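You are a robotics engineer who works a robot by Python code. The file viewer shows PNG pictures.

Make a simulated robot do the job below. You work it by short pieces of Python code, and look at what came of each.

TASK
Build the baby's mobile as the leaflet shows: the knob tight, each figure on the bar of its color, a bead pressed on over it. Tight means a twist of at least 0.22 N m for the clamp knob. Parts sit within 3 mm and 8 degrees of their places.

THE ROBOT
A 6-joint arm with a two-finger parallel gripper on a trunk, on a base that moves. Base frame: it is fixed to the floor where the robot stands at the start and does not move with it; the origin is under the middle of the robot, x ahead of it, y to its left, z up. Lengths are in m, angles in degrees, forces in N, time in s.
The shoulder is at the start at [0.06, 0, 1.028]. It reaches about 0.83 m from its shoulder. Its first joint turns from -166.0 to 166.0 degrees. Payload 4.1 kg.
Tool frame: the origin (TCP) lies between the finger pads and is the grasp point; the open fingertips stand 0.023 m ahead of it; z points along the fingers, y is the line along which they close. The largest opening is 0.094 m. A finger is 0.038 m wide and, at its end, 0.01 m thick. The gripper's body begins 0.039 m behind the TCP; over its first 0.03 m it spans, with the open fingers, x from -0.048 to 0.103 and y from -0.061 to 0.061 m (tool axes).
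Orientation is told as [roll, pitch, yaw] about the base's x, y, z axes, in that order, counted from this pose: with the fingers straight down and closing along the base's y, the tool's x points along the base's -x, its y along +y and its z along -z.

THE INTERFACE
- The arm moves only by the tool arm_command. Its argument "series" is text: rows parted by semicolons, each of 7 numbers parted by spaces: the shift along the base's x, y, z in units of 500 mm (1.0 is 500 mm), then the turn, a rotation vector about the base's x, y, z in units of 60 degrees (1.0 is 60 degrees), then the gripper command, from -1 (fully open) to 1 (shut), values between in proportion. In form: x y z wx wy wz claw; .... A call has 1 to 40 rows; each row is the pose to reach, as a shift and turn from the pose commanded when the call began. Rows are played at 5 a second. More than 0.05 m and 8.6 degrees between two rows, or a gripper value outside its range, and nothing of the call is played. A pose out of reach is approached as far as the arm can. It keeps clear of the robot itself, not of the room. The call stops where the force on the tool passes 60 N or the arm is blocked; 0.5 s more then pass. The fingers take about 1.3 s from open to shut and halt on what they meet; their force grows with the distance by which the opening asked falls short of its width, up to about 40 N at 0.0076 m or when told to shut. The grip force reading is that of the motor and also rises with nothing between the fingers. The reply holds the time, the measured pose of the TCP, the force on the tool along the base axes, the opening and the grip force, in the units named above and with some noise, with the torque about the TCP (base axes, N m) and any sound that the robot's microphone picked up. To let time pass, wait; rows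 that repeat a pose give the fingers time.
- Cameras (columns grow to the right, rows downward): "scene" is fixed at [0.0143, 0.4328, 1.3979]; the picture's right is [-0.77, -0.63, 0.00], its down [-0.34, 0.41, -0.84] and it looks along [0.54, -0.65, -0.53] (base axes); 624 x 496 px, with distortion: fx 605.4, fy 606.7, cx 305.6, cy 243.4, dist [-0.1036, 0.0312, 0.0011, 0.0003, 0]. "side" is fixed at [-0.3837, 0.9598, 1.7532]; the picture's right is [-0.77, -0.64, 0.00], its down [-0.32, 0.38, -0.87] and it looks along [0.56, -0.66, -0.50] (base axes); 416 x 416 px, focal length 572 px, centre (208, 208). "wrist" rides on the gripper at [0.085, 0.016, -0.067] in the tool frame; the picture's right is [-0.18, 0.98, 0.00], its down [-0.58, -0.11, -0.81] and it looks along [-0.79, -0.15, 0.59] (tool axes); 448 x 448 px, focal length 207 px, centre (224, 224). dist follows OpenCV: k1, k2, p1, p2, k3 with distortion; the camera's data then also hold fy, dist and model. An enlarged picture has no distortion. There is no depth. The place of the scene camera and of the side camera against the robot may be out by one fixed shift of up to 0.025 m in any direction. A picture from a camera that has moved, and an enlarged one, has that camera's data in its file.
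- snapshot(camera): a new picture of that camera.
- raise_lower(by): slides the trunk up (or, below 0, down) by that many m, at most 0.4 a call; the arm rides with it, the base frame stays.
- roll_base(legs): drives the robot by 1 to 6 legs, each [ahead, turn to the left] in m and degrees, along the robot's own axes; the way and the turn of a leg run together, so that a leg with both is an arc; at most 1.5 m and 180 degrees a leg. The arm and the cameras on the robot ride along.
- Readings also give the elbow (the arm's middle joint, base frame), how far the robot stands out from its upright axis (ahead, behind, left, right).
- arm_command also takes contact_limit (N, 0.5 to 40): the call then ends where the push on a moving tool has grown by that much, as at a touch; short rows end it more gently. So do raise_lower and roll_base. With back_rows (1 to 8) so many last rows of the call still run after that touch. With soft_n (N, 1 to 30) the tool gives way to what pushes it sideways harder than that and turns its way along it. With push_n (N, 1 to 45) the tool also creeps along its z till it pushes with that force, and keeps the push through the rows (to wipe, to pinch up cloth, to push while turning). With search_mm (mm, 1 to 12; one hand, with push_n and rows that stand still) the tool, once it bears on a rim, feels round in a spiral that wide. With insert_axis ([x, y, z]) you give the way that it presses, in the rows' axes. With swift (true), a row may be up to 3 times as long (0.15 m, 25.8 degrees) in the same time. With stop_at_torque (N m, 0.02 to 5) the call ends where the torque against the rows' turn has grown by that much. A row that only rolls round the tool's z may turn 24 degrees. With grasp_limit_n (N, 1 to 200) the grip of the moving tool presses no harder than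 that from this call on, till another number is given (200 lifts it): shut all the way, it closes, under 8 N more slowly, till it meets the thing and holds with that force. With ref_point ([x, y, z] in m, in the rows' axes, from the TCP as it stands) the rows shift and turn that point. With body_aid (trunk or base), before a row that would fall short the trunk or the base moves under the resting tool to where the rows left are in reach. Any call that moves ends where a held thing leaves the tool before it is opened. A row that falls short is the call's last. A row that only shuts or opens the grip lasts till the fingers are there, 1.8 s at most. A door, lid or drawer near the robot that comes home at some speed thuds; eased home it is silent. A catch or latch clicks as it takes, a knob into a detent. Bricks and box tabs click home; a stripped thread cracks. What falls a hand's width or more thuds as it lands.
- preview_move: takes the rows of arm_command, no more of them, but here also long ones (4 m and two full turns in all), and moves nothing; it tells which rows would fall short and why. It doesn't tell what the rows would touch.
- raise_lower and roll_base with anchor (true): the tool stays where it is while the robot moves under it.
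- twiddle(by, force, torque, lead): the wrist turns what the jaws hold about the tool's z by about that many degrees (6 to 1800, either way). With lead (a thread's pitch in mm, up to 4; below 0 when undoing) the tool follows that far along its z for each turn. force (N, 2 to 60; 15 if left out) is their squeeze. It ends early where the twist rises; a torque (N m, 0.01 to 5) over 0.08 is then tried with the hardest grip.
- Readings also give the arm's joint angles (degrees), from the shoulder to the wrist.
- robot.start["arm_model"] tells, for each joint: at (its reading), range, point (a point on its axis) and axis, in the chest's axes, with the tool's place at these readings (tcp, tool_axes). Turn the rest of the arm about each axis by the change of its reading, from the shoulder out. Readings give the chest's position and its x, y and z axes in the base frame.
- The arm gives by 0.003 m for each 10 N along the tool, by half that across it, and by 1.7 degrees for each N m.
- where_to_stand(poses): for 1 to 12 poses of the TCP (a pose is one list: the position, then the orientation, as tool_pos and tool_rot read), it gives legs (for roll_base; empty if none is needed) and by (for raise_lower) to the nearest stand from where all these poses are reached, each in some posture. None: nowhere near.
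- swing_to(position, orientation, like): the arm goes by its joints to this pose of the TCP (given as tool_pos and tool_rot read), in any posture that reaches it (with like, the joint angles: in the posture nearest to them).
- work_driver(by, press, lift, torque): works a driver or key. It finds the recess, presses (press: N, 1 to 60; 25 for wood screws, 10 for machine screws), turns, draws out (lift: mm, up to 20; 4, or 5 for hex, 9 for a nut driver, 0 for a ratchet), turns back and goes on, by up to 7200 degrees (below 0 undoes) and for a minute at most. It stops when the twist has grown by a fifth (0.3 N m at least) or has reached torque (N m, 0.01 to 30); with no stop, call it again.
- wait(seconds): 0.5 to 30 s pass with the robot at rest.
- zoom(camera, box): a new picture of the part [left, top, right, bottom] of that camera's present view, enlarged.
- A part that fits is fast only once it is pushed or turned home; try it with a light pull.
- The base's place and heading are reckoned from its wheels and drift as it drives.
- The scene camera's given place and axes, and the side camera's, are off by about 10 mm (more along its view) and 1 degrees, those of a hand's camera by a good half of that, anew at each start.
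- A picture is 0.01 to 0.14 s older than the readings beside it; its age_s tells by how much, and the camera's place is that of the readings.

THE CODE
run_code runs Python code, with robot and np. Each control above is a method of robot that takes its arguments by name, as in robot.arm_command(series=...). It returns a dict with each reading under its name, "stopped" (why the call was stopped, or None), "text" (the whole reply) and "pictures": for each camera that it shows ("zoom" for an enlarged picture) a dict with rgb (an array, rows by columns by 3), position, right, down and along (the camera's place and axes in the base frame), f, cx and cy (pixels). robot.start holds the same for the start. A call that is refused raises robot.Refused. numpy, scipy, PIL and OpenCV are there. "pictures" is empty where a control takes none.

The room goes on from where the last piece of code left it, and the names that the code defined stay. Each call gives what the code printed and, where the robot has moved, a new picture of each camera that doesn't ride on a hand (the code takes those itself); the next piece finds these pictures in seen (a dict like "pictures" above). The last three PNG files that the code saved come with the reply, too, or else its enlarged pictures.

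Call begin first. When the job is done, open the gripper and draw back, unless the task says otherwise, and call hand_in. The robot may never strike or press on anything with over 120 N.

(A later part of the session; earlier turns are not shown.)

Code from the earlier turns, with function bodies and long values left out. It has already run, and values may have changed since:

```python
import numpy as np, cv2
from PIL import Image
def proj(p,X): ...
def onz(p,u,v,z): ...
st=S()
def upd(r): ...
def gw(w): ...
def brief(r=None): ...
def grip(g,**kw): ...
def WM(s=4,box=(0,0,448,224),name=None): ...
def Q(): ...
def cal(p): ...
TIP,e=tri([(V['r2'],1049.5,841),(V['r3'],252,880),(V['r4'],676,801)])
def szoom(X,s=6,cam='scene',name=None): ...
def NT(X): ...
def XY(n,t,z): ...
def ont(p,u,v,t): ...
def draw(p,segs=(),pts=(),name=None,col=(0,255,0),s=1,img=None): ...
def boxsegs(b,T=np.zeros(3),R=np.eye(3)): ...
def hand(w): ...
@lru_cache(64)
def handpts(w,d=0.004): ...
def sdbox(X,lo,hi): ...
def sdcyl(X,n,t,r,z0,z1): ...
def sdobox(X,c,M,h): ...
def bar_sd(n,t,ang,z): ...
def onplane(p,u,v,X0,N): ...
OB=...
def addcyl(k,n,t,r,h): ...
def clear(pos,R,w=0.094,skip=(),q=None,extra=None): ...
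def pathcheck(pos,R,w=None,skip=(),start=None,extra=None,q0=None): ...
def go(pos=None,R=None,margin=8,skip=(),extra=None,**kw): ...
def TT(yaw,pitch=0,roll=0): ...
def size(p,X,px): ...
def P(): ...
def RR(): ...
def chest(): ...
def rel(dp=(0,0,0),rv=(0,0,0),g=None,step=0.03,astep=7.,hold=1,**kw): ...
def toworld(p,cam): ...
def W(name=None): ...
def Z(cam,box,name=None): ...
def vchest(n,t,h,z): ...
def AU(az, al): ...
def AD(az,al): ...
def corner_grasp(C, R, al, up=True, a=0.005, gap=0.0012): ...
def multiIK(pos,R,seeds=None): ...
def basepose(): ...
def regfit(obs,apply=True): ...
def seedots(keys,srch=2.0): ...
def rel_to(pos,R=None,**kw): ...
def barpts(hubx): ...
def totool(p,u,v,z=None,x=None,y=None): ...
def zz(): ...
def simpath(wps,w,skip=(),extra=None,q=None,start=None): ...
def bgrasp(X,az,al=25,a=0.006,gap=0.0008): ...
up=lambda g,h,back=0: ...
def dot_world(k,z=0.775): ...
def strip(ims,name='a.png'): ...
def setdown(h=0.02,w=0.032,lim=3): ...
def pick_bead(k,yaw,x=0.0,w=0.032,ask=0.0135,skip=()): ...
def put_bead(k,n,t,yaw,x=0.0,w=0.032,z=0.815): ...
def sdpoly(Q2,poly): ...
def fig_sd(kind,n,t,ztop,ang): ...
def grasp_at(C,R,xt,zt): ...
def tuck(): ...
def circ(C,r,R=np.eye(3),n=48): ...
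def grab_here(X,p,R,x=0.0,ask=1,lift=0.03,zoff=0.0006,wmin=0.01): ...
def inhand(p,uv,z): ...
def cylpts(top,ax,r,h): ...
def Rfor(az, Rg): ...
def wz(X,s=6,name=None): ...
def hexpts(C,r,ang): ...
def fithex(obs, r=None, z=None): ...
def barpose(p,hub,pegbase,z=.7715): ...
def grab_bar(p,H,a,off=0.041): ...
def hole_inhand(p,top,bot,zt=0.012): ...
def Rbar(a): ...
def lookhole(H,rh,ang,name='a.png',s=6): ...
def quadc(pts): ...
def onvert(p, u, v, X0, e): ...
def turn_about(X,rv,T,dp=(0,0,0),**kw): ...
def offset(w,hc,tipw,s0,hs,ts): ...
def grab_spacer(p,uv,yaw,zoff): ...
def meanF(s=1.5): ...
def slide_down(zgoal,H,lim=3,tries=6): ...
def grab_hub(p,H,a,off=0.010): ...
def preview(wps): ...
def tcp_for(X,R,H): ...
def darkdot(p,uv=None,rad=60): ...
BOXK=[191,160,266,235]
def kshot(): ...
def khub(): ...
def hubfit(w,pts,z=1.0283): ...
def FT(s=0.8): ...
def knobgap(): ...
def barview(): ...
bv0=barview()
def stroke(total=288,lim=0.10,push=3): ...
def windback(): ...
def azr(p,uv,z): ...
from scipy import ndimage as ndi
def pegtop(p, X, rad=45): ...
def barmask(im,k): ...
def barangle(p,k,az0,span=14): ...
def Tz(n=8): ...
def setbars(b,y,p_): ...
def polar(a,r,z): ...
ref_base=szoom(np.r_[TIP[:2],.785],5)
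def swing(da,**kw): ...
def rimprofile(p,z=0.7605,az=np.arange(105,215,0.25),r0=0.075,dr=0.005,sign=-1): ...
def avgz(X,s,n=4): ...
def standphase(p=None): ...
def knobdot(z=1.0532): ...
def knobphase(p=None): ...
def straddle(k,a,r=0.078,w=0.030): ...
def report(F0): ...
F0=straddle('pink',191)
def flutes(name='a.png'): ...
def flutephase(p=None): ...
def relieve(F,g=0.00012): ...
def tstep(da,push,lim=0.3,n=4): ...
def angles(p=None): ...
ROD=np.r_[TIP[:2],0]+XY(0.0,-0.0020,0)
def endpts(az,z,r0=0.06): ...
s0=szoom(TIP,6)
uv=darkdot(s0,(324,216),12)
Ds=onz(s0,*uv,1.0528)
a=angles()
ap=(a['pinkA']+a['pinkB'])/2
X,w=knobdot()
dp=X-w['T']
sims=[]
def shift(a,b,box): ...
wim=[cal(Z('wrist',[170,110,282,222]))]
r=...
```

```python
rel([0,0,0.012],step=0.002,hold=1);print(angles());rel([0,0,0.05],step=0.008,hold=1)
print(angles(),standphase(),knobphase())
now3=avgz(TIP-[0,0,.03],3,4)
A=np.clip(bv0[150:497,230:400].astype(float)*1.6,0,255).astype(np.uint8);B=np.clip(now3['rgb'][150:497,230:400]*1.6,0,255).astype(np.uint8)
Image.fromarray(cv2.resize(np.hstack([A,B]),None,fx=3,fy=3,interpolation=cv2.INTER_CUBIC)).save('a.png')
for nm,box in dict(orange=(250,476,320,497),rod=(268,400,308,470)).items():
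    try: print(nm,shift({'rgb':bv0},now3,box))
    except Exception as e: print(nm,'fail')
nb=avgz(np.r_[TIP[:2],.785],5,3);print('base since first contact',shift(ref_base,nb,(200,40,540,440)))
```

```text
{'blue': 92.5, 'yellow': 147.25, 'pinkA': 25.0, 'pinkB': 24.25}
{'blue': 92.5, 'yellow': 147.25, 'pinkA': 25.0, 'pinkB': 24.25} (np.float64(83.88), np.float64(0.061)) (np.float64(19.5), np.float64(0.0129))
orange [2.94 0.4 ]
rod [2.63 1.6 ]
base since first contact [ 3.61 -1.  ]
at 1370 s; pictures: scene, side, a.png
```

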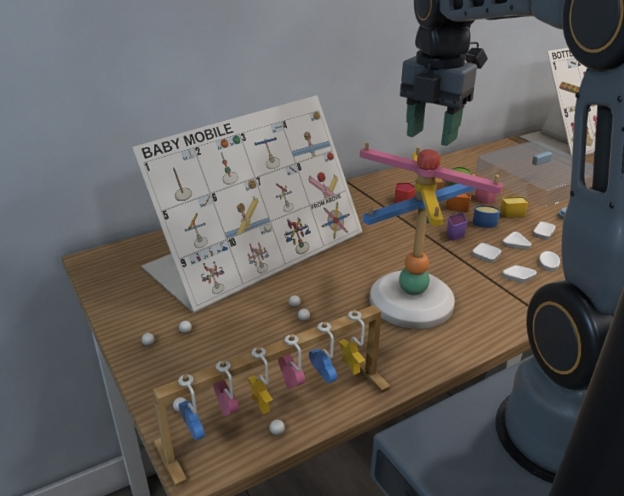

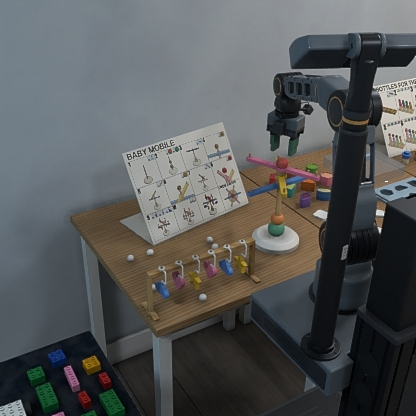

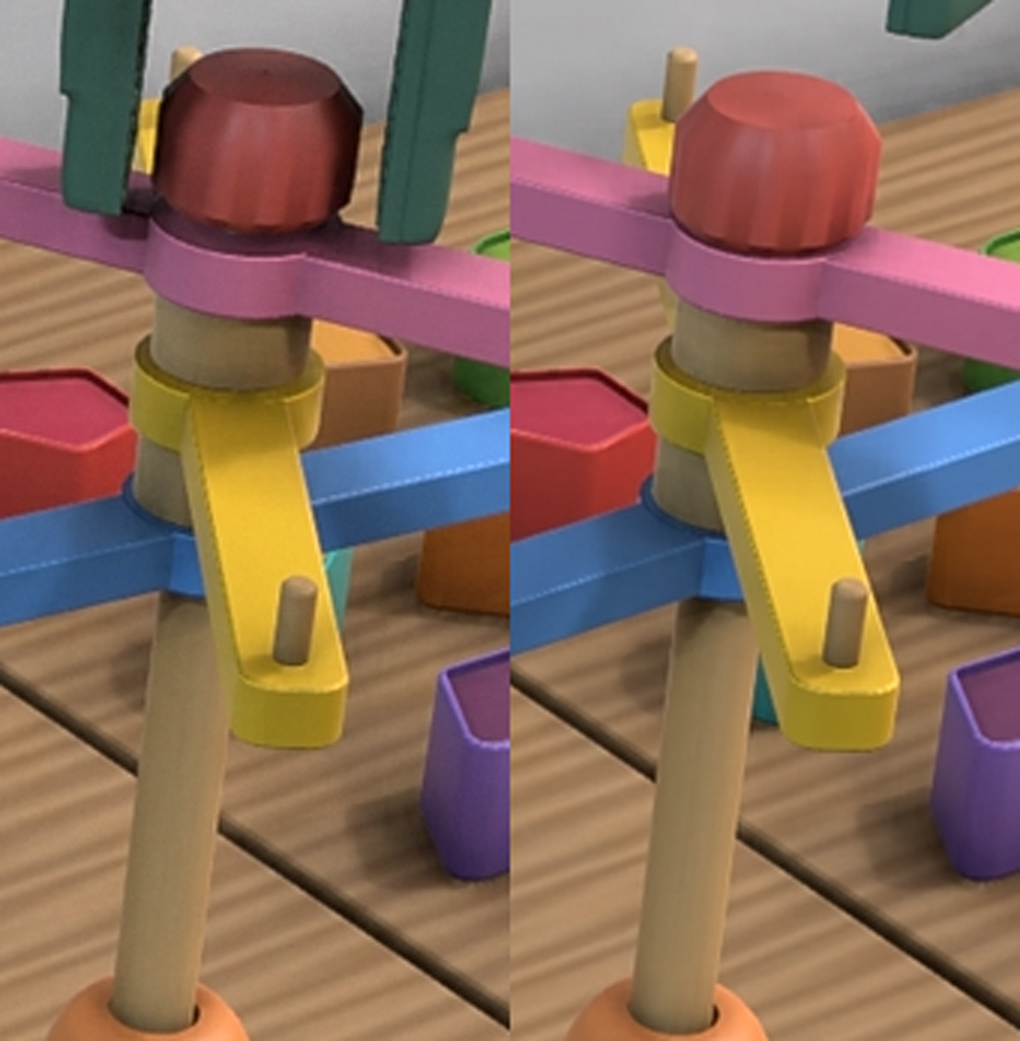

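```python
setbars(92.5,147.2,24.6)
def on_knob(yaw,z=1.056):
    go(np.r_[ROD[:2],1.10],TT(yaw),g=gw(0.046),step=0.015);go(np.r_[ROD[:2],1.085],TT(yaw),step=0.008,hold=2,margin=4)
    X,w=knobdot(1.0525);dp=X-w['T'];rel([dp[0],dp[1],0],hold=0);rel([0,0,z-w['T'][2]],step=0.003,contact_limit=3,hold=2)
    w=cal(Z('wrist',BOXK));D=onz(w,*darkdot(w),1.0525);dp=D-w['T'];rel([dp[0],dp[1],0],hold=2)
on_knob(130)
r=grip(1);print(r['width'])
if r['width']>0.0346:
    grip(gw(0.044));rel([0,0,0],[0,0,15],hold=2);r=grip(1);print(r['width'])
T,F=Tz(3);print(T,F);relieve(F)
r=rel([0,0,0],hold=6,push_n=12);T,F=Tz(3);relieve(F);print(T,F,angles())
for lim in (0.07,0.11,0.15,0.19,0.23):
    j0=Q()[5];T0=Tz(3)[0][2]
    r=rel([0,0,0],[0,0,-5],astep=1,hold=0,stop_at_torque=lim)
    a=angles();print('limit',lim,'start',T0,'turned',round(Q()[5]-j0,1),'T',r['wrist_torque'][2],r['stopped'],list(a.values()))
    if not r['stopped'] or a['pinkB']<16: break
```

```text
0.0342
[-0.01   0.037  0.09 ] [1.6 0.6 0.5]
[0.023 0.113 0.067] [ 0.4  0.1 13.7] {'blue': 92.0, 'yellow': 147.0, 'pinkA': 25.0, 'pinkB': 23.75}
limit 0.07 start 0.067 turned 0.1 T -0.06 stopped in row 2: the torque grew by the amount asked; the commanded pose is now the measured one [91.75, 146.5, 24.25, 23.0]
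limit 0.11 start 0.02 turned 0.4 T -0.06 stopped in row 3: the torque grew by the amount asked; the commanded pose is now the measured one [91.75, 146.25, 23.75, 22.75]
limit 0.15 start -0.033 turned 0.4 T -0.07 stopped in row 2: the torque grew by the amount asked; the commanded pose is now the measured one [91.5, 146.0, 23.0, 22.25]
limit 0.19 start 0.043 turned 0.3 T -0.02 stopped in row 3: the torque grew by the amount asked; the commanded pose is now the measured one [91.5, 145.75, 22.75, 22.0]
limit 0.23 start -0.003 turned 3.7 T -0.03 stopped in row 5: the torque grew by the amount asked; the commanded pose is now the measured one [90.5, 143.5, 19.25, 18.75]
at 1395 s; pictures: scene, side, 1926_zoom.png, 1931_zoom.png, 1936_zoom.png
```

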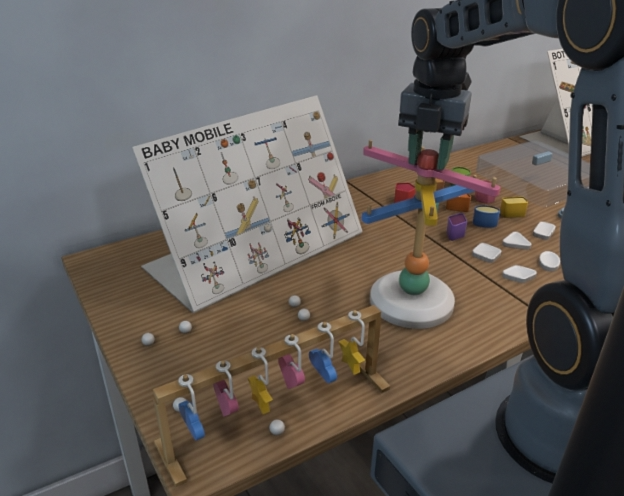

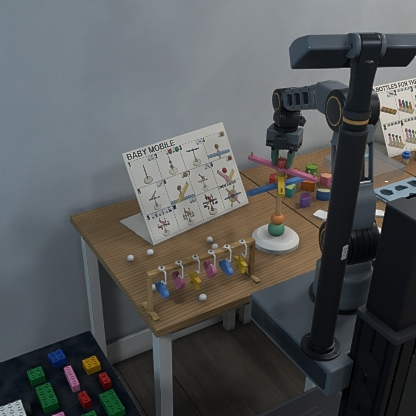

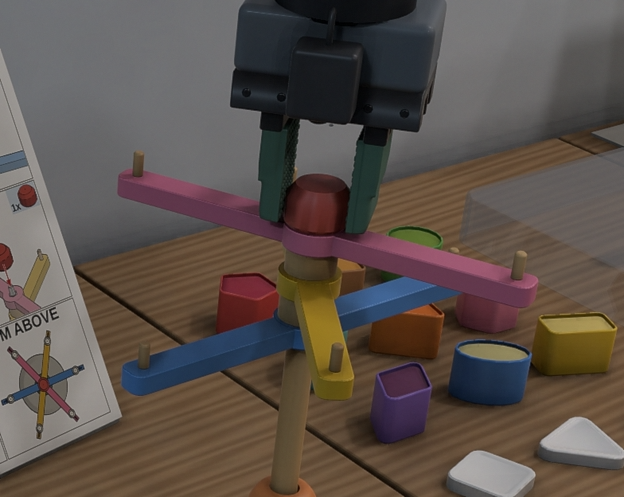

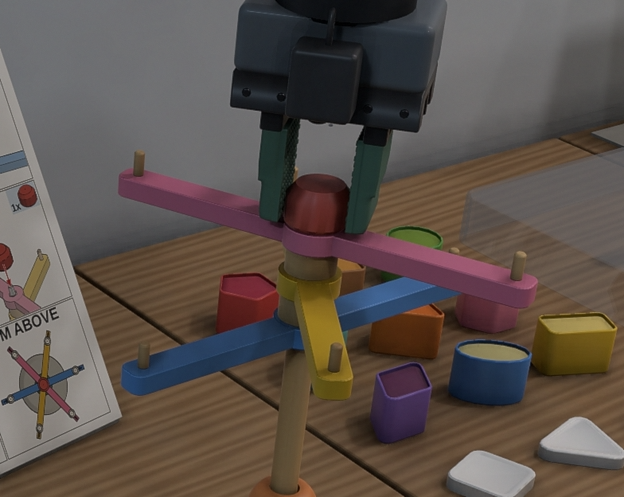

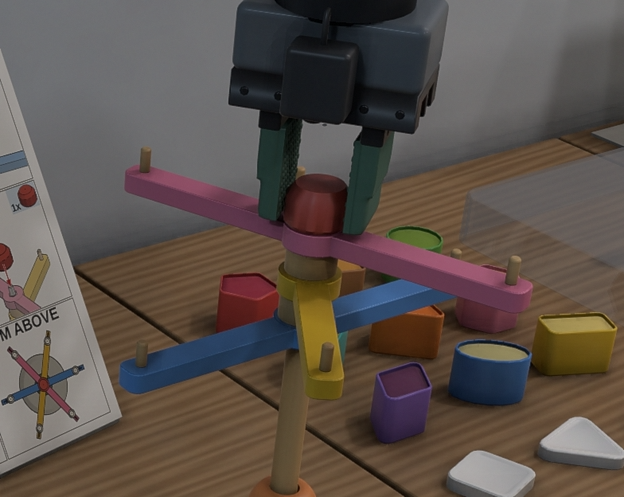

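```python
def sounds(r): return [l for l in r['text'].split('\n') if any(k in l for k in('sound','click','crack','thud','hear'))]
def probe(lim,da=12,astep=1):
    j0=Q()[5];T0,F=Tz(2)
    if F[2]<9: rel([0,0,0],hold=5,push_n=13);T0,F=Tz(2)
    r=rel([0,0,0],[0,0,-da],astep=astep,hold=0,stop_at_torque=round(max(0.02,lim-T0[2]),3))
    a=angles();print('limit',lim,'start',T0[2],F,'turned',round(Q()[5]-j0,1),'T',r['wrist_torque'][2],(r['stopped'] or '')[:18],list(a.values()),standphase()[0],sounds(r),Q()[5]);return r,a
for lim in (0.27,0.31,0.35):
    r,a=probe(lim,12)
    if not r['stopped']: break
strip([barview()])
```

```text
limit 0.27 start 0.05 [ 0.3  0.1 13.8] turned 4.5 T -0.06 stopped in row 6:  [89.5, 141.0, 15.25, 14.75] 83.82 [] -134.1
limit 0.31 start 0.045 [-1.8  1.9 13.7] turned 4.3 T 0.03 stopped in row 7:  [88.25, 138.5, 11.25, 11.25] 83.91 [] -129.8
limit 0.35 start 0.09 [-2.3  1.9 11.4] turned 0.3 T 0.07 stopped in row 3:  [88.75, 139.0, 11.5, 11.75] 84.29 [] -129.5
at 1411 s; pictures: scene, side, a.png
```

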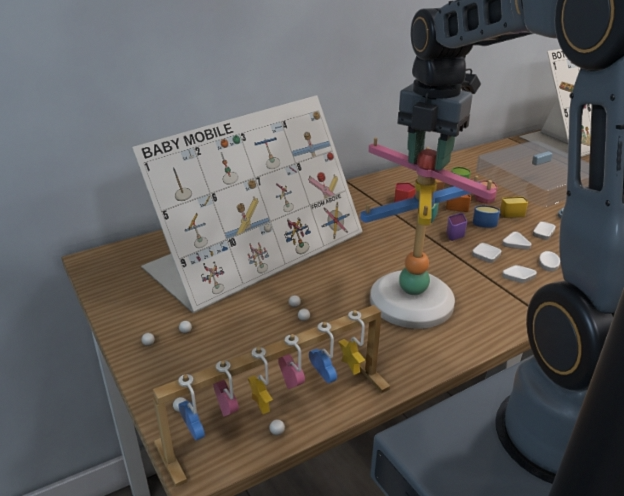

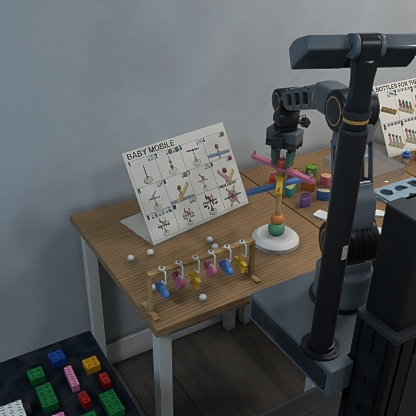

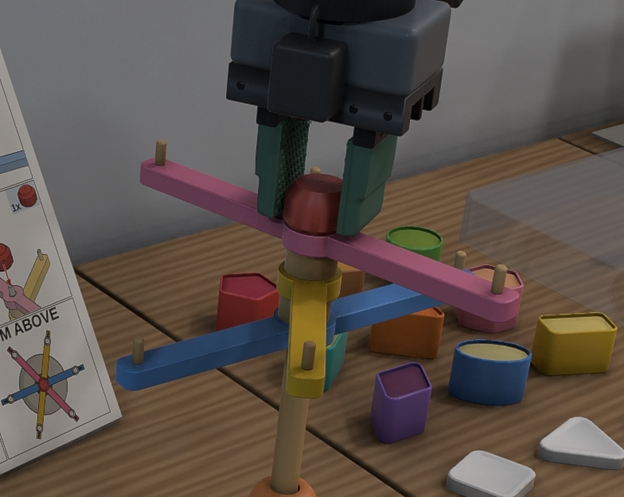

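```python
rel([0,0,0.003],hold=2);grip(gw(0.046));rel([0,0,0.05],step=0.008,hold=1)
REFB=avgz(np.r_[TIP[:2],.785],6,4);REFK=avgz(TIP,6,4)
uv=darkdot(REFK,(324,216),6);print(uv)
uvb=proj(REFB,np.r_[TIP[:2],.785])[0]
def standshift():
    nb=avgz(np.r_[TIP[:2],.785],6,2);d=shift(REFB,nb,(200,120,590,460));return onz(REFB,*(uvb+d),.785)-onz(REFB,*uvb,.785)
K0=onz(REFK,324,217,1.0525)
def knobz():
    d=standshift();p=avgz(TIP,6,3)
    A=REFK['rgb'][196:250,262:386];best=None
    red=lambda im:((im[...,0]-im[...,1])/(im.sum(2)+10)).astype(np.float32)
    col=lambda im:ndi.gaussian_filter1d(red(im)[:,:].astype(float),1,axis=0)
    # upper outline of the knob's top, over its middle
    def outline(im,u0):
        c=col(im);vs=[]
        for u in range(u0+8,u0+26):
            g=np.gradient(c[150:260,u]);i=g.argmax();w=np.clip(g-0.4*g[i],0,None)*(np.abs(np.arange(110)-i)<4);vs.append(150+(w*np.arange(110)).sum()/w.sum())
        return np.median(vs)
    du=proj(p,K0+d)[0]-proj(p,K0)[0];v=outline(p['rgb'],int(round(324+du[0])))-outline(REFK['rgb'],324)-du[1]
    pxmm=(proj(p,K0-[0,0,.001])[0]-proj(p,K0)[0])[1]
    return round(-v/pxmm,3),NT(d)[:2]*1000
print(knobz(),angles(),standphase(),knobphase())
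q=dict(REFK);q['rgb']=np.clip(REFK['rgb']*1.6,0,255).astype(np.uint8);draw(q,s=1,name='a.png')
```

```text
[324.2025 216.1061]
(np.float64(-0.001), array([0., 0.])) {'blue': 88.75, 'yellow': 139.0, 'pinkA': 12.0, 'pinkB': 12.0} (np.float64(84.15), np.float64(0.063)) (np.float64(3.2), np.float64(0.0139))
at 1416 s; pictures: scene, side, a.png
```

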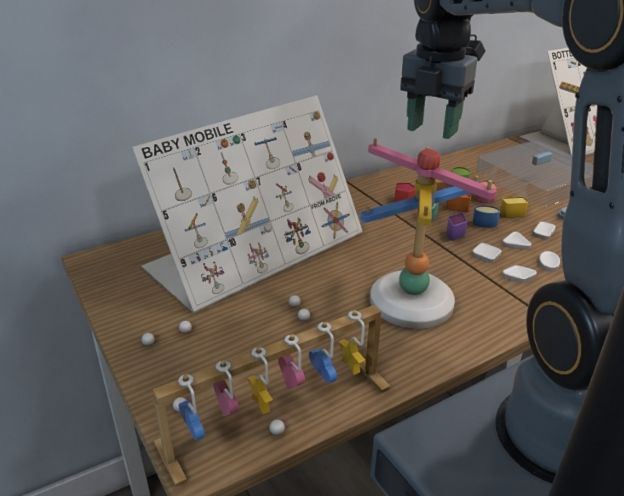

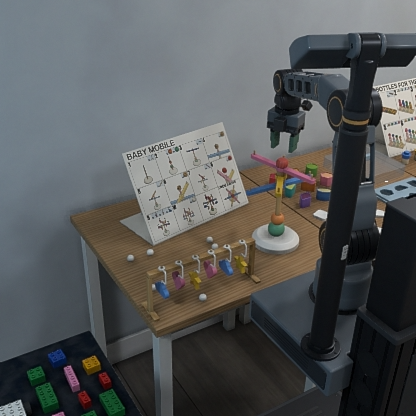

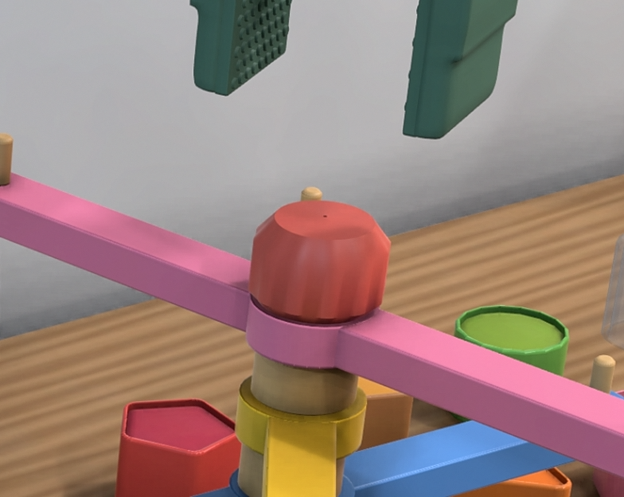

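```python
setbars(88.75,139,12)
F0=straddle('blue',88.75,r=0.085,w=0.026);report(F0)
def swing2(da,lim,speed=5):
    C=np.r_[ROD[:2],P()[2]];return turn_about(C,[0,0,da],P(),step=0.01,astep=speed/5,hold=0,contact_limit=lim)
r=swing2(-2.2,1.0,2.5);print(r['stopped']);a=report(F0)
for lim in (0.9,1.3,1.8,2.4):
    r=swing2(-4,lim);print('limit',lim,'N =',round(lim*.095,3),'Nm',(r['stopped'] or '')[:18]);a=report(F0)
    if not r['stopped'] or a['blue']<83: break
strip([barview()])
```

```text
Traceback (most recent call last):
  File "code187", line 2, in <module>
    F0=straddle('blue',88.75,r=0.085,w=0.026);report(F0)
  File "code176", line 4, in straddle
    go(polar(a,r,1.10),TT(a-180),g=gw(w),step=0.015,hold=1);go(polar(a,r,z+0.02),TT(a-180),step=0.01,hold=1,margin=4)
    ~~^^^^^^^^^^^^^^^^^^^^^^^^^^^^^^^^^^^^^^^^^^^^^^^^^^^^^
  File "code30", line 78, in go
    if c[0][0]<margin or e>1: raise RuntimeError(f'not safe: {c} ik {e} {q.round(0)}')
                              ^^^^^^^^^^^^^^^^^^^^^^^^^^^^^^^^^^^^^^^^^^^^^^^^^^^^^^^^
RuntimeError: not safe: [(23.7, 'knob', 'held', 0.42), (35.3, 'rod', 'held', 0.35), (50.2, 'pink', 'held', 0.42)] ik 165.6 [   8.    2.  104. -164.  -73. -101.]
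at 1416 s; pictures: none, as the robot has not moved
```

```python
st.held=None
def curyaw():
    v=-NT(RR()[:,0]);return np.degrees(np.arctan2(v[1],v[0]))
def j7for(pos,yaw):
    d=NT(pos)[:2]-[0.074,-0.111];j1=-np.degrees(np.arctan2(d[1],d[0]));return j1-yaw-26
def goyaw(pos,yaw,**kw):
    # upright hand; turn the way that keeps the last joint in range
    y0=curyaw();y0+=360*round((j7for(P(),y0)-Q()[5])/360);y1=yaw+360*round(j7for(pos,yaw)/360)
    n=int(max(1,np.ceil(abs(y1-y0)/120)));p0=P();hold=kw.pop('hold',1)
    for i in range(1,n+1): r=go(p0+(pos-p0)*i/n,TT(y0+(y1-y0)*i/n),hold=hold if i==n else 0,**kw)
    return r
print(Q(),j7for(P(),curyaw()))
def straddle(k,a,r=0.078,w=0.030):
    z={'pink':1.041,'yellow':1.013,'blue':0.985}[k]
    goyaw(polar(a,r,1.10),a-180,g=gw(w),step=0.015,hold=1);go(polar(a,r,z+0.02),TT(a-180),step=0.01,hold=1,margin=4)
    rr=rel([0,0,z-P()[2]],step=0.003,contact_limit=2.5,hold=2);assert not rr['stopped']
    return meanF(1.0)
F0=straddle('blue',88.75,r=0.085,w=0.026);report(F0)
def swing2(da,lim,speed=5):
    C=np.r_[ROD[:2],P()[2]];return turn_about(C,[0,0,da],P(),step=0.01,astep=speed/5,hold=0,contact_limit=lim)
r=swing2(-2.2,1.0,2.5);print(r['stopped']);a=report(F0)
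for lim in (0.9,1.3,1.8,2.4):
    r=swing2(-4,lim);print('limit',lim,'N =',round(lim*.095,3),'Nm',(r['stopped'] or '')[:18]);a=report(F0)
    if not r['stopped'] or a['blue']<83: break
strip([barview()])
```

```text
[  13.2    5.    97.8   -0.5   77.  -129.6] -130.30498354893848
90.1 [0.5 0.1 0.4] torque -0.04 [88.0, 139.0, -6.0, 12.5] stand 84.16 knob (np.float64(7.4), np.float64(0.0242))
None
87.3 [-0.   0.3  0.1] torque 0.012 [87.75, 139.0, -6.0, 12.5] stand 84.13 knob (np.float64(7.4), np.float64(0.0245))
limit 0.9 N = 0.086 Nm stopped in row 4: 
86.2 [-0.2  0.5 -0.2] torque 0.028 [87.5, 139.0, -6.0, 12.75] stand 83.98 knob (np.float64(6.6), np.float64(0.0243))
limit 1.3 N = 0.124 Nm stopped in row 2: 
86.1 [-0.   0.2  0.3] torque 0.012 [86.75, 138.5, -6.0, 12.5] stand 83.43 knob (np.float64(5.2), np.float64(0.0236))
limit 1.8 N = 0.171 Nm stopped in row 3: 
86.2 [-0.3  0.4 -0.1] torque 0.034 [86.25, 138.0, -6.0, 12.25] stand 83.0 knob (np.float64(4.1), np.float64(0.0239))
limit 2.4 N = 0.228 Nm stopped in row 3: 
85.8 [-0.1  0.4  0.5] torque 0.025 [85.5, 137.25, -6.0, 11.75] stand 82.24 knob (np.float64(1.9), np.float64(0.0236))
at 1438 s; pictures: scene, side, a.png
```

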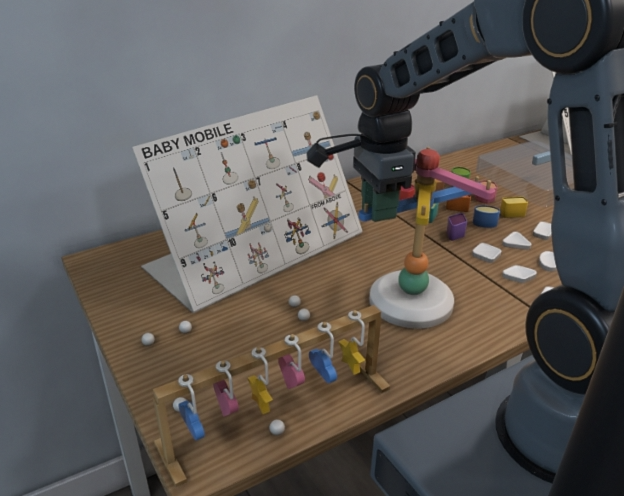

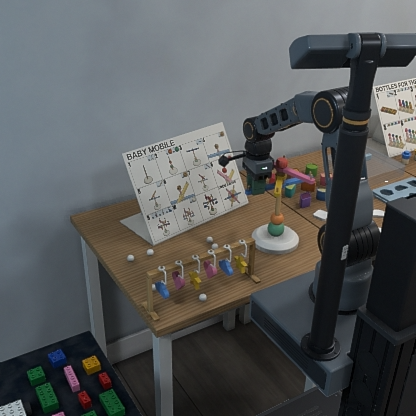

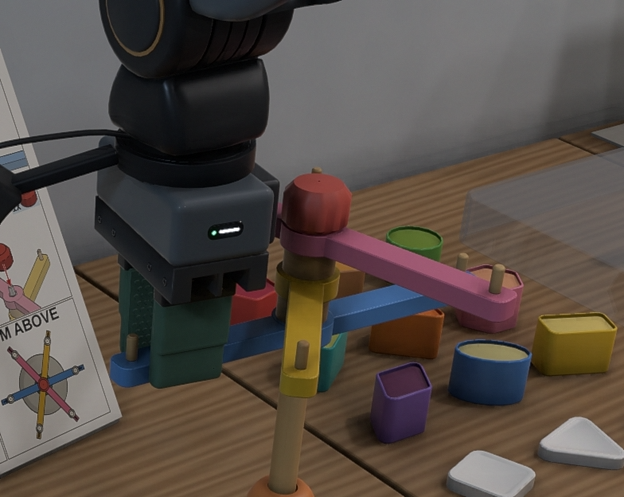

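```python
swing(1.2);rel([0,0,0.115],step=0.01)
setbars(85.5,137.2,11.8)
def updrod():
    global ROD
    s0=szoom(TIP,6);d=standshift();ROD=ROD0+np.r_[d[:2],0];print('stand shift',NT(d)[:2]*1000)
ROD0=ROD.copy();updrod();print(standphase(),knobz())
def on_knob(yaw,z=1.056,zd=1.0525):
    goyaw(np.r_[ROD[:2],1.10],yaw,g=gw(0.046),step=0.015);go(np.r_[ROD[:2],1.085],TT(yaw),step=0.008,hold=2,margin=2)
    X,w=knobdot(zd);dp=X-w['T'];rel([dp[0],dp[1],0],hold=0);rel([0,0,z-w['T'][2]],step=0.003,contact_limit=3,hold=2)
    w=cal(Z('wrist',BOXK));D=onz(w,*darkdot(w),zd);dp=D-w['T'];rel([dp[0],dp[1],0],hold=2)
def grip_flats(turn=15):
    r=grip(1)
    if r['width']>0.0346:
        grip(gw(0.044));rel([0,0,0],[0,0,turn],hold=2);r=grip(1)
    T,F=Tz(2);relieve(F);print('grip',r['width'],F)
on_knob(-150);grip_flats(-15);print(Q())
rel([0,0,0],hold=5,push_n=15);T,F=Tz(2);relieve(F)
for i in range(4):
    r=rel([0,0,0],[0,0,36],astep=3,hold=1,push_n=15,stop_at_torque=0.6)
    T,F=Tz(2);print(Q()[5],r['wrist_torque'][2],T[2],F,list(angles().values()),standphase()[0],r['stopped'],sounds(r));relieve(F)
    if r['stopped']: break
strip([barview()])
```

```text
stand shift [0.7388 0.7968]
(np.float64(82.87), np.float64(0.059)) (np.float64(-0.005), array([0.7427, 0.7935]))
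grip 0.034 [-0.2 -0.5  0.4]
[ 13.    6.9 104.8  -0.2  68.3 136.5]
100.9 -0.12 -0.04 [-0.  -0.  15.8] [90.75, 147.25, 26.75, 26.25] 82.88 None []
65.0 -0.21 -0.12 [ 0.1 -0.3 13.2] [91.75, 150.75, 33.25, 33.75] 82.88 None []
28.8 -0.1 -0.12 [-0.2  0.6 15.2] [91.25, 150.5, 33.25, 34.0] 82.88 None []
-7.3 -0.12 -0.105 [-2.6 -1.4 15.1] [91.0, 150.0, 32.5, 33.25] 82.9 None []
at 1470 s; pictures: scene, side, a.png
```

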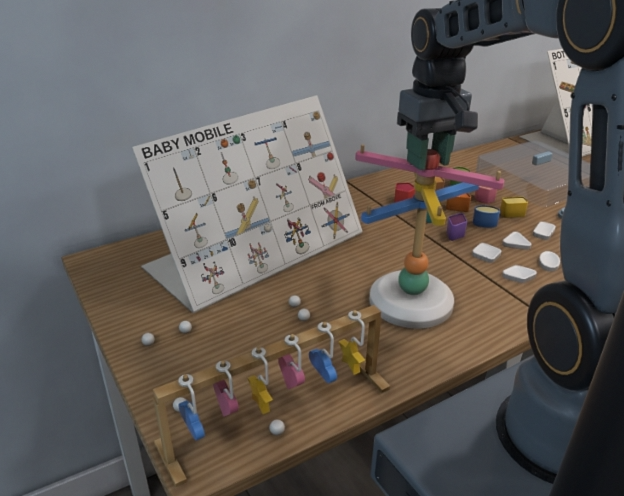

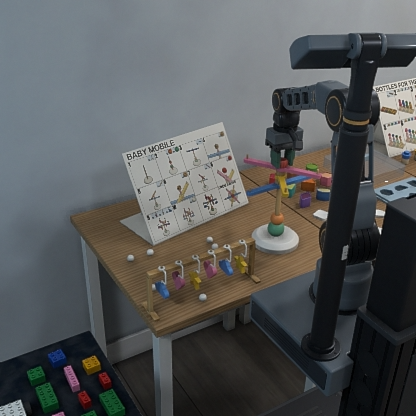

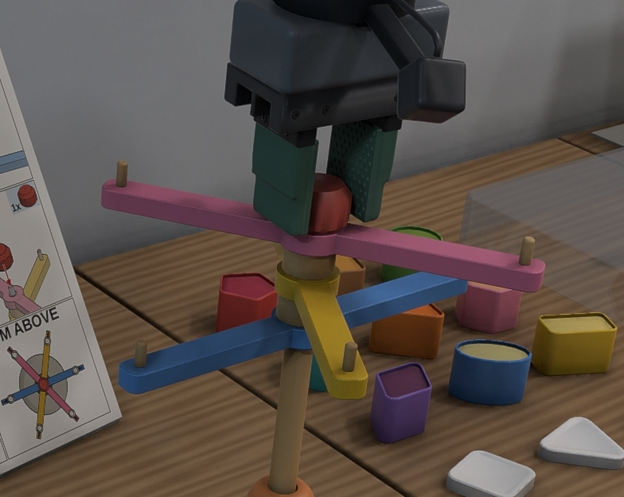

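```python
TH=1540-144
for i in range(4):
    r=rel([0,0,0],[0,0,36],astep=3,hold=1,push_n=8,stop_at_torque=0.4);TH-=36
    T,F=Tz(4);print(TH,Q()[5],r['wrist_torque'][2],T[2],F,list(angles().values()),r['stopped'],sounds(r));relieve(F)
def rewind(j7,dz=0.002):
    rel([0,0,dz],hold=1);grip(gw(0.044));a=Q()[5]-j7
    rel([0,0,0],[0,0,a/2],astep=15,hold=0);rel([0,0,0],[0,0,a/2],astep=15,hold=2)
rel([0,0,0.002],hold=1);grip(gw(0.044));rel([0,0,0],[0,0,-15],hold=2);print(knobz(),angles())
```

```text
1360 -43.1 -0.07 -0.092 [-2.7 -0.8  8.6] [90.75, 149.25, 31.0, 32.25] None []
1324 -79.4 -0.1 -0.05 [-1.1  0.1  8.5] [90.5, 148.75, 30.0, 31.0] None []
1288 -115.6 -0.02 0.013 [-0.1 -0.2  7.8] [90.5, 148.75, 29.0, 29.5] None []
1252 -151.2 -0.05 -0.01 [-0.7 -0.8  8.9] [90.5, 148.5, 29.0, 29.5] None []
(np.float64(0.824), array([0.7574, 0.8084])) {'blue': 90.5, 'yellow': 148.75, 'pinkA': 29.0, 'pinkB': 29.5}
at 1493 s; pictures: scene, side, 2099_zoom.png, 2100_zoom.png, 2101_zoom.png
```

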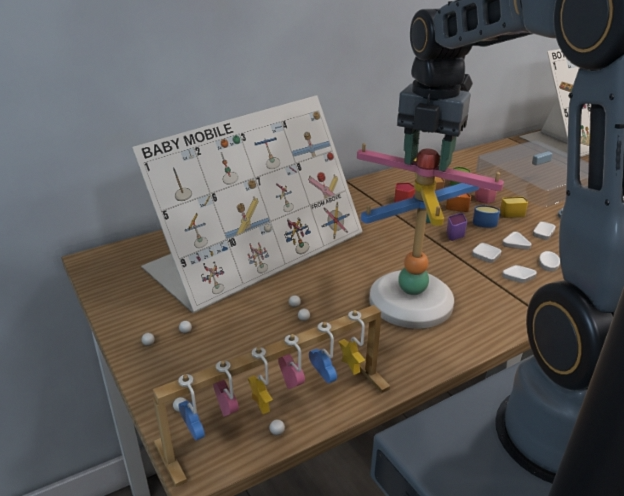

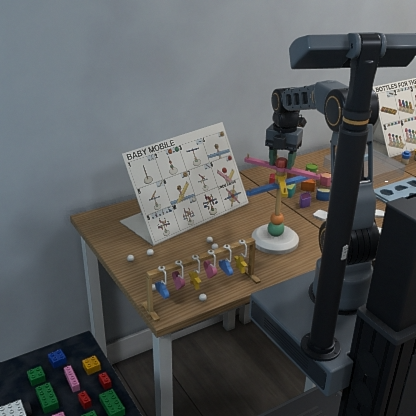

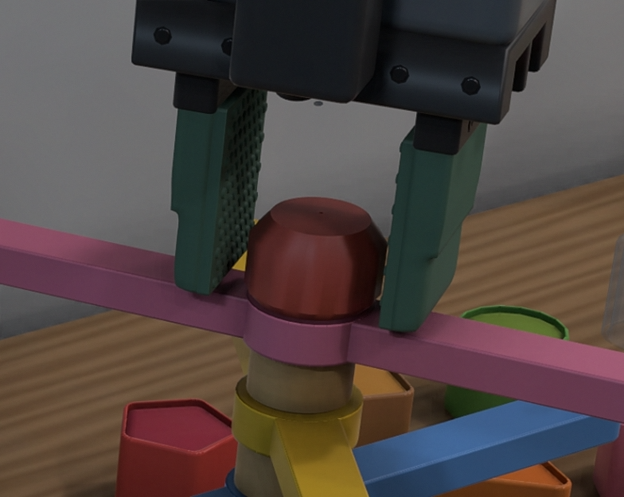

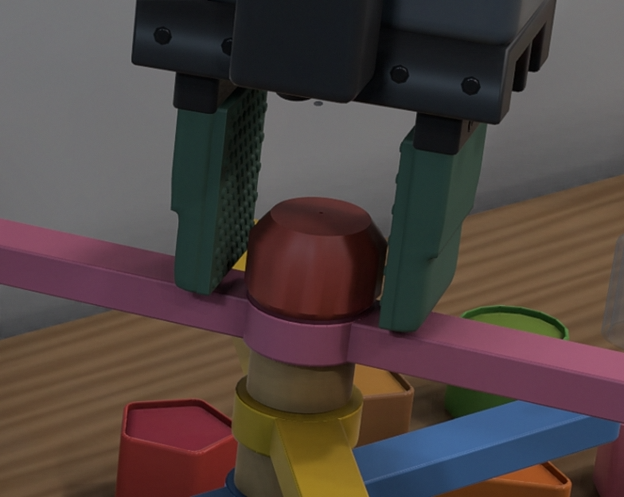

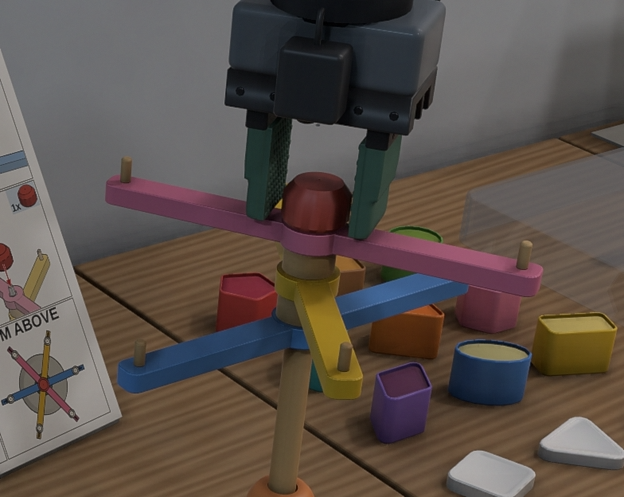

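```python
def centre_on_dot(zd):
    w=cal(Z('wrist',BOXK));D=onz(w,*darkdot(w),zd);dp=D-w['T'];rel([dp[0],dp[1],zd+0.003-w['T'][2]],hold=2)
def zdot(th): return 1.0525+(1540-th)*0.00125/360-0.00017*(th<1300)
for k in range(5):
    a=Q()[5]-145
    rel([0,0,0],[0,0,a/2],astep=15,hold=0);rel([0,0,0],[0,0,a/2],astep=15,hold=2)
    centre_on_dot(zdot(max(TH,0)));r=grip(gw(0.0305))
    for i in range(2):
        r=rel([0,0,0.0005],[0,0,144],astep=9,hold=1,stop_at_torque=0.15);TH-=144
        print(TH,Q()[5],r['tool_pos'][2],r['wrist_torque'][2],r['contact_force'],r['width'],r['stopped'],sounds(r))
        assert not r['stopped']
    if TH<-100: break
    grip(gw(0.044))
r=rel([0,0,0.004],step=0.001,contact_limit=2.5,hold=1);print(r['stopped'],r['contact_force']);strip([szoom(TIP,6)])
```

```text
1108 0.7 1.0575 -0.05 [-2.8, 0.1, 2.0] 0.0347 None []
964 -142.9 1.0575 -0.02 [-1.5, -3.8, 2.4] 0.0347 None []
820 0.9 1.0588 0.02 [-3.1, 2.0, 0.8] 0.035 None []
676 -143.0 1.0589 -0.05 [-1.7, -1.2, -0.2] 0.035 None []
532 0.9 1.058 -0.04 [0.3, 0.1, 0.3] 0.0344 None []
388 -143.1 1.0585 -0.02 [0.2, -0.8, 0.4] 0.0344 None []
244 0.6 1.0595 0.0 [1.7, 0.6, 3.4] 0.0351 None []
100 -142.9 1.0611 -0.09 [-0.1, 0.3, 3.7] 0.0351 None []
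-44 1.0 1.0614 0.0 [-2.2, 2.1, -0.1] 0.035 None []
-188 -142.7 1.062 0.0 [-3.3, -1.6, -1.6] 0.0349 None []
stopped in row 4: the force on the tool changed by as much as was asked; the commanded pose now lies on the row's line, as far along as the tool got [-0.5, -0.2, 0.7]
at 1571 s; pictures: scene, side, a.png
```

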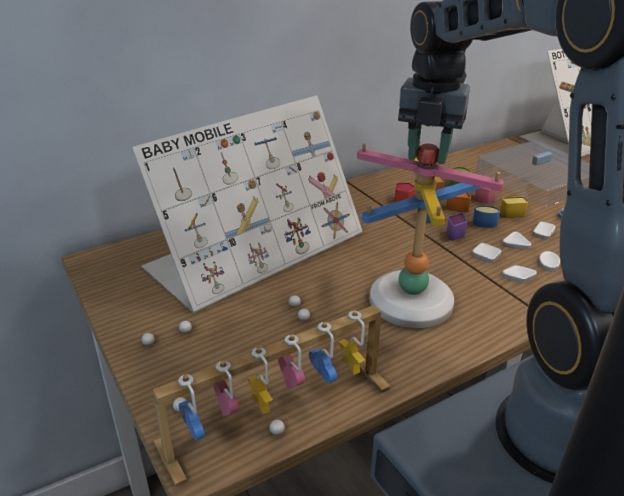

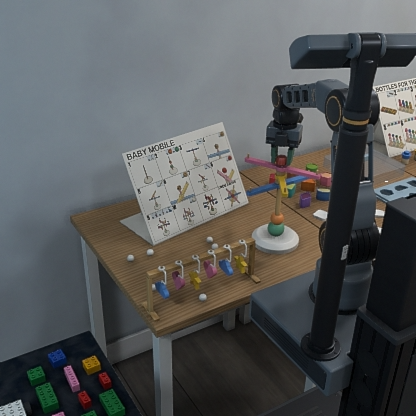

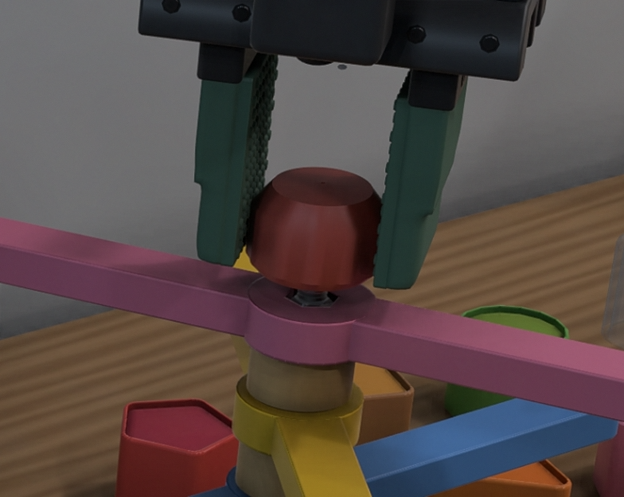

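```python
grip(1);r=rel([0,0,0.016],step=0.002,contact_limit=4,hold=1);assert not r['stopped']
rel([0,0,0.025],step=0.008);del OB['knob'];setb=setbars
def setbars(b,y,p_=None,knob=True):
    n,t=NT(ROD)[:2]
    OB['blue']=bar_sd(n,t,b,0.9615);OB['yellow']=bar_sd(n,t,y,0.9895)
    if p_ is not None: OB['pink']=bar_sd(n,t,p_,1.0175)
    if knob: OB['knob']=lambda X:sdcyl(X,n,t,.0175,1.028,1.054)
setbars(90.5,148.7,29.2,False)
st.held=cylpts(np.array([0,0,.002]),np.array([0,0,-1.]),.0175,.0255)
goyaw(XY(0.57,0.12,1.10),40,step=0.025);go(XY(0.585,0.19,0.802),TT(0),step=0.02,margin=5)
setdown(w=0.05);st.held=None;rel([0,0,0.04],step=0.008,hold=2)
addcyl('knob',.585,.19,.0175,.025);KN=XY(.585,.19,.785)
go(XY(0.575,0.15,1.09),TT(20),step=0.025);go(np.r_[ROD[:2],1.10]+XY(0.009,0.005,0),TT(29.2),step=0.025,g=gw(0.046));go(np.r_[ROD[:2],1.078]+XY(0.009,0.005,0),TT(29.2),step=0.01,hold=2,margin=4)
p=cal(WM(4,(112,56,336,280),'a.png'))
```

```text
touch [0.5859 0.1894 0.7868]
at 1595 s; pictures: scene, side, a.png
```

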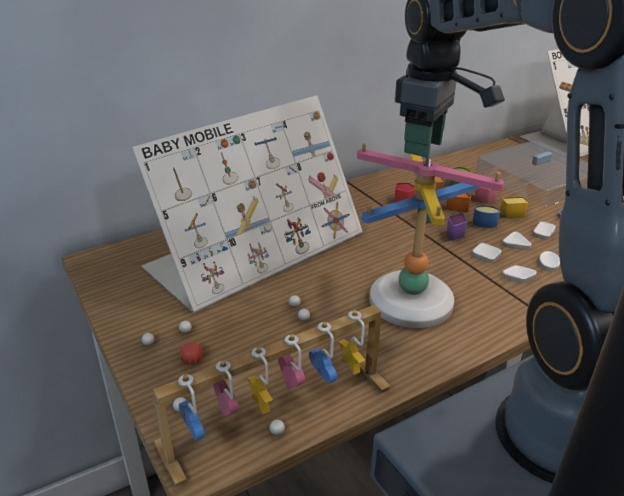

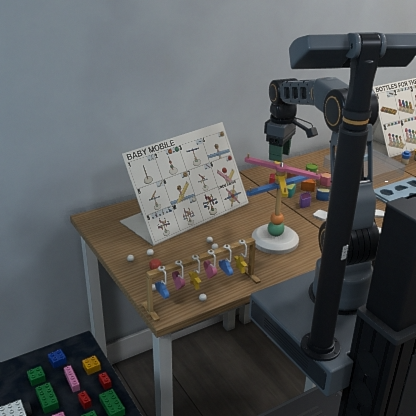

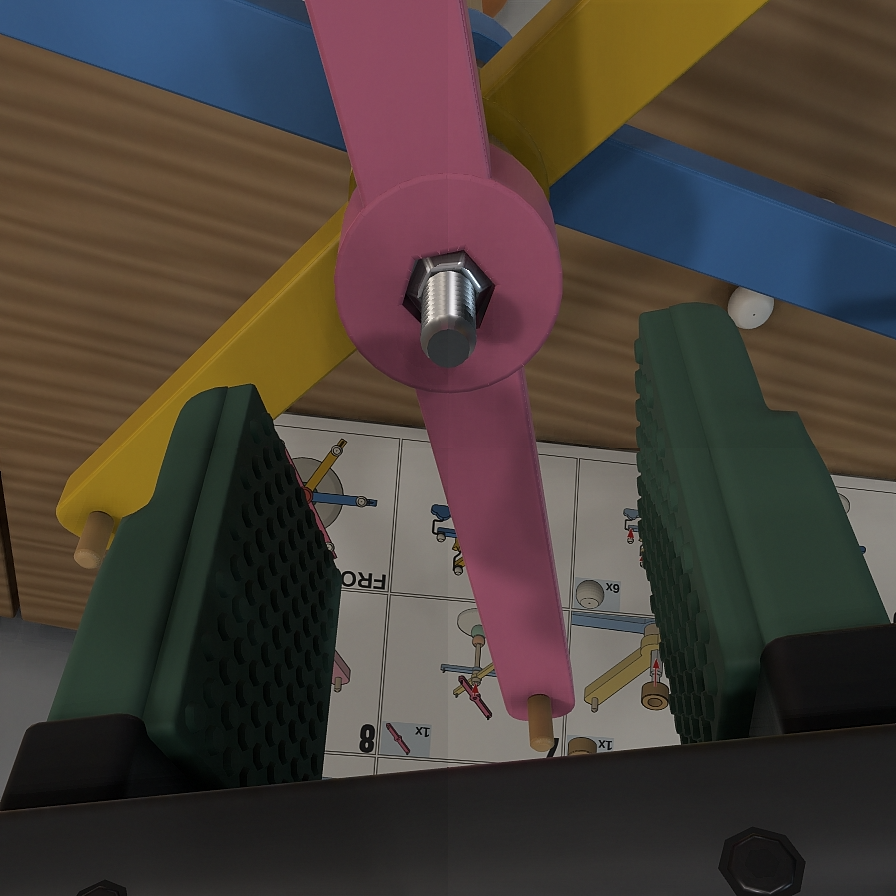

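```python
Xt=onz(p,448,347,1.042);Hh=onz(p,449,289,1.0283);print(NT(Xt),NT(Hh))
G=np.r_[Hh[:2],1.0408]-p['R'][:,0]*0.010;dp=G-p['T']
rel([dp[0],dp[1],0],hold=0);r=rel([0,0,dp[2]],step=0.004,contact_limit=3,hold=2);assert not r['stopped']
r=grip(1);print(r['width'],meanF(0.8))
turn_about(np.r_[Xt[:2],P()[2]],[0,0,-6],P(),astep=2,hold=1);F=meanF(0.8);print(F);relieve(F)
for i in range(5):
    r=rel([0,0,1.075-P()[2]],step=0.002,contact_limit=3,hold=1)
    if not r['stopped']: break
    F=meanF(0.8);print('stop',P()[2],F);relieve(F*2,0.00008)
pg2=cal(Z('wrist',[170,130,282,242]));strip([pg2]);brief()
```

```text
[ 0.5246 -0.2049  1.042 ] [ 0.5239 -0.205   1.0283]
0.0334 [ 1.1445 -1.2493 -0.03  ]
[ 0.0466 -0.609   0.39  ]
t=1606.3 pos=[0.4435, -0.3775, 1.0748] rot=[-0.5, -0.2, 2.7] F=[0.8, 0.1, -0.7] T=[0.01, 0.01, 0.01] w=0.0334 gf=39.8 J=[12.2, 7.3, 0.0, 100.8, -0.3, 71.5, -35.8] | joints allow a turn about the tool's z of: [200.0, -130.0] | stops so far: 1
at 1606 s; pictures: scene, side, a.png
```

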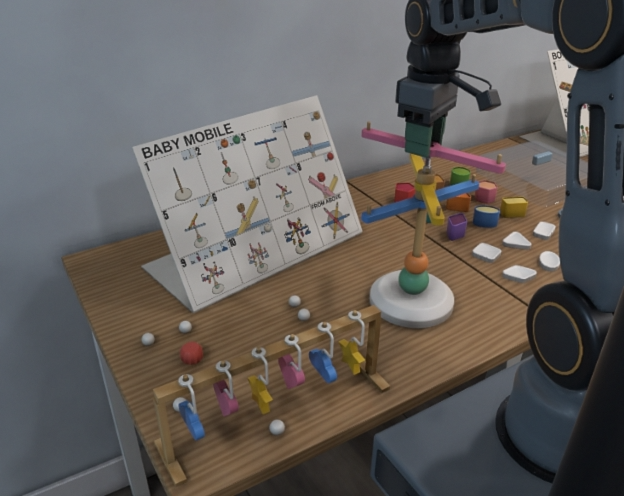

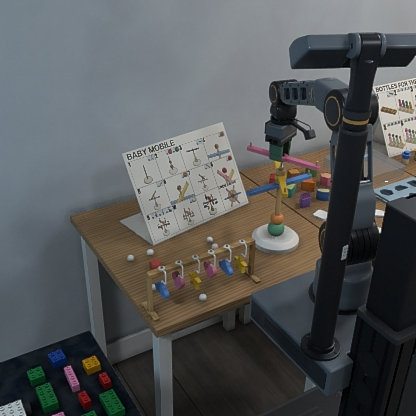

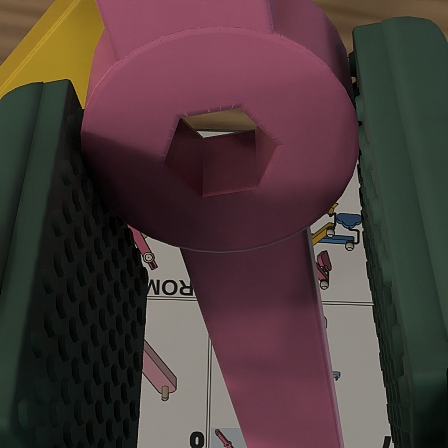

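```python
del OB['pink'];st.held=barpts(0.0105)-[0,0,.001]
go(P()+[0,0,0.02],RR(),step=0.01,margin=4);go(XY(0.53,-0.05,1.095),TT(50),step=0.02,astep=5);go(XY(0.522,0.11,1.09),TT(91),step=0.02,astep=5)
go(XY(0.522,0.10,0.88),TT(91),step=0.02);go(XY(0.520,0.092,0.796),TT(91),step=0.012,margin=5)
setdown(w=0.048);st.held=None;rel([0,0,0.05],step=0.008,hold=1);OB['pink']=bar_sd(0.520,0.0815,91,0.7605)
go(XY(0.57,0.17,0.86),TT(60),step=0.015,g=gw(0.05))
def pick_knob():
    go(XY(0.585,0.19,0.825),TT(0),step=0.015,hold=3,g=gw(0.05))
    w=wz(KN,6);X=onz(w,*darkdot(w),0.7852);dp=X-w['T']
    rel([dp[0],dp[1],0.795-w['T'][2]],step=0.006,hold=1)
    r=rel([0,0,-0.016],step=0.002,contact_limit=2.5);assert r['stopped']
    rel([0,0,0.003],hold=2)
    for i in range(2):
        w=cal(Z('wrist',BOXK));X=totool(w,*darkdot(w),z=0.0016);e=X-[0.0005,0.0001,0.0016];print('dot off',(e*1000).round(2))
        if np.hypot(*e[:2])<0.0005: break
        rel(w['R']@e*[1,1,0],hold=2)
    r=grip(1)
    if r['width']>0.0346: grip(gw(0.046));rel([0,0,0],[0,0,15],hold=2);r=grip(1)
    rel([0,0,0.03],step=0.008,hold=1);w=cal(Z('wrist',BOXK));X=totool(w,*darkdot(w),z=0.0016);print(r['width'],X*1000)
    OB.pop('knob',None);st.held=cylpts(np.array([0,0,.002]),np.array([0,0,-1.]),.0175,.0245);return X
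Xin=pick_knob()
R1=TT(136);Gk=np.r_[ROD[:2],1.0785]-R1[:,0]*0.030
for wp in [(XY(0.585,0.19,1.0),TT(45)),(XY(0.56,0.02,1.11),TT(100)),(Gk+[0,0,.025],R1),(Gk,R1)]: go(*wp,step=0.02,astep=6,margin=6)
rel(hold=2);wq=wz(np.r_[ROD[:2],1.042],6);draw(wq,s=2,name='b.png')
```

```text
touch [0.5193 0.0925 0.7855]
dot off [-0.27  0.5   0.  ]
dot off [-0.25  0.44  0.  ]
0.034 [ 0.5616 -0.0742  1.6   ]
at 1644 s; pictures: scene, side, b.png
```

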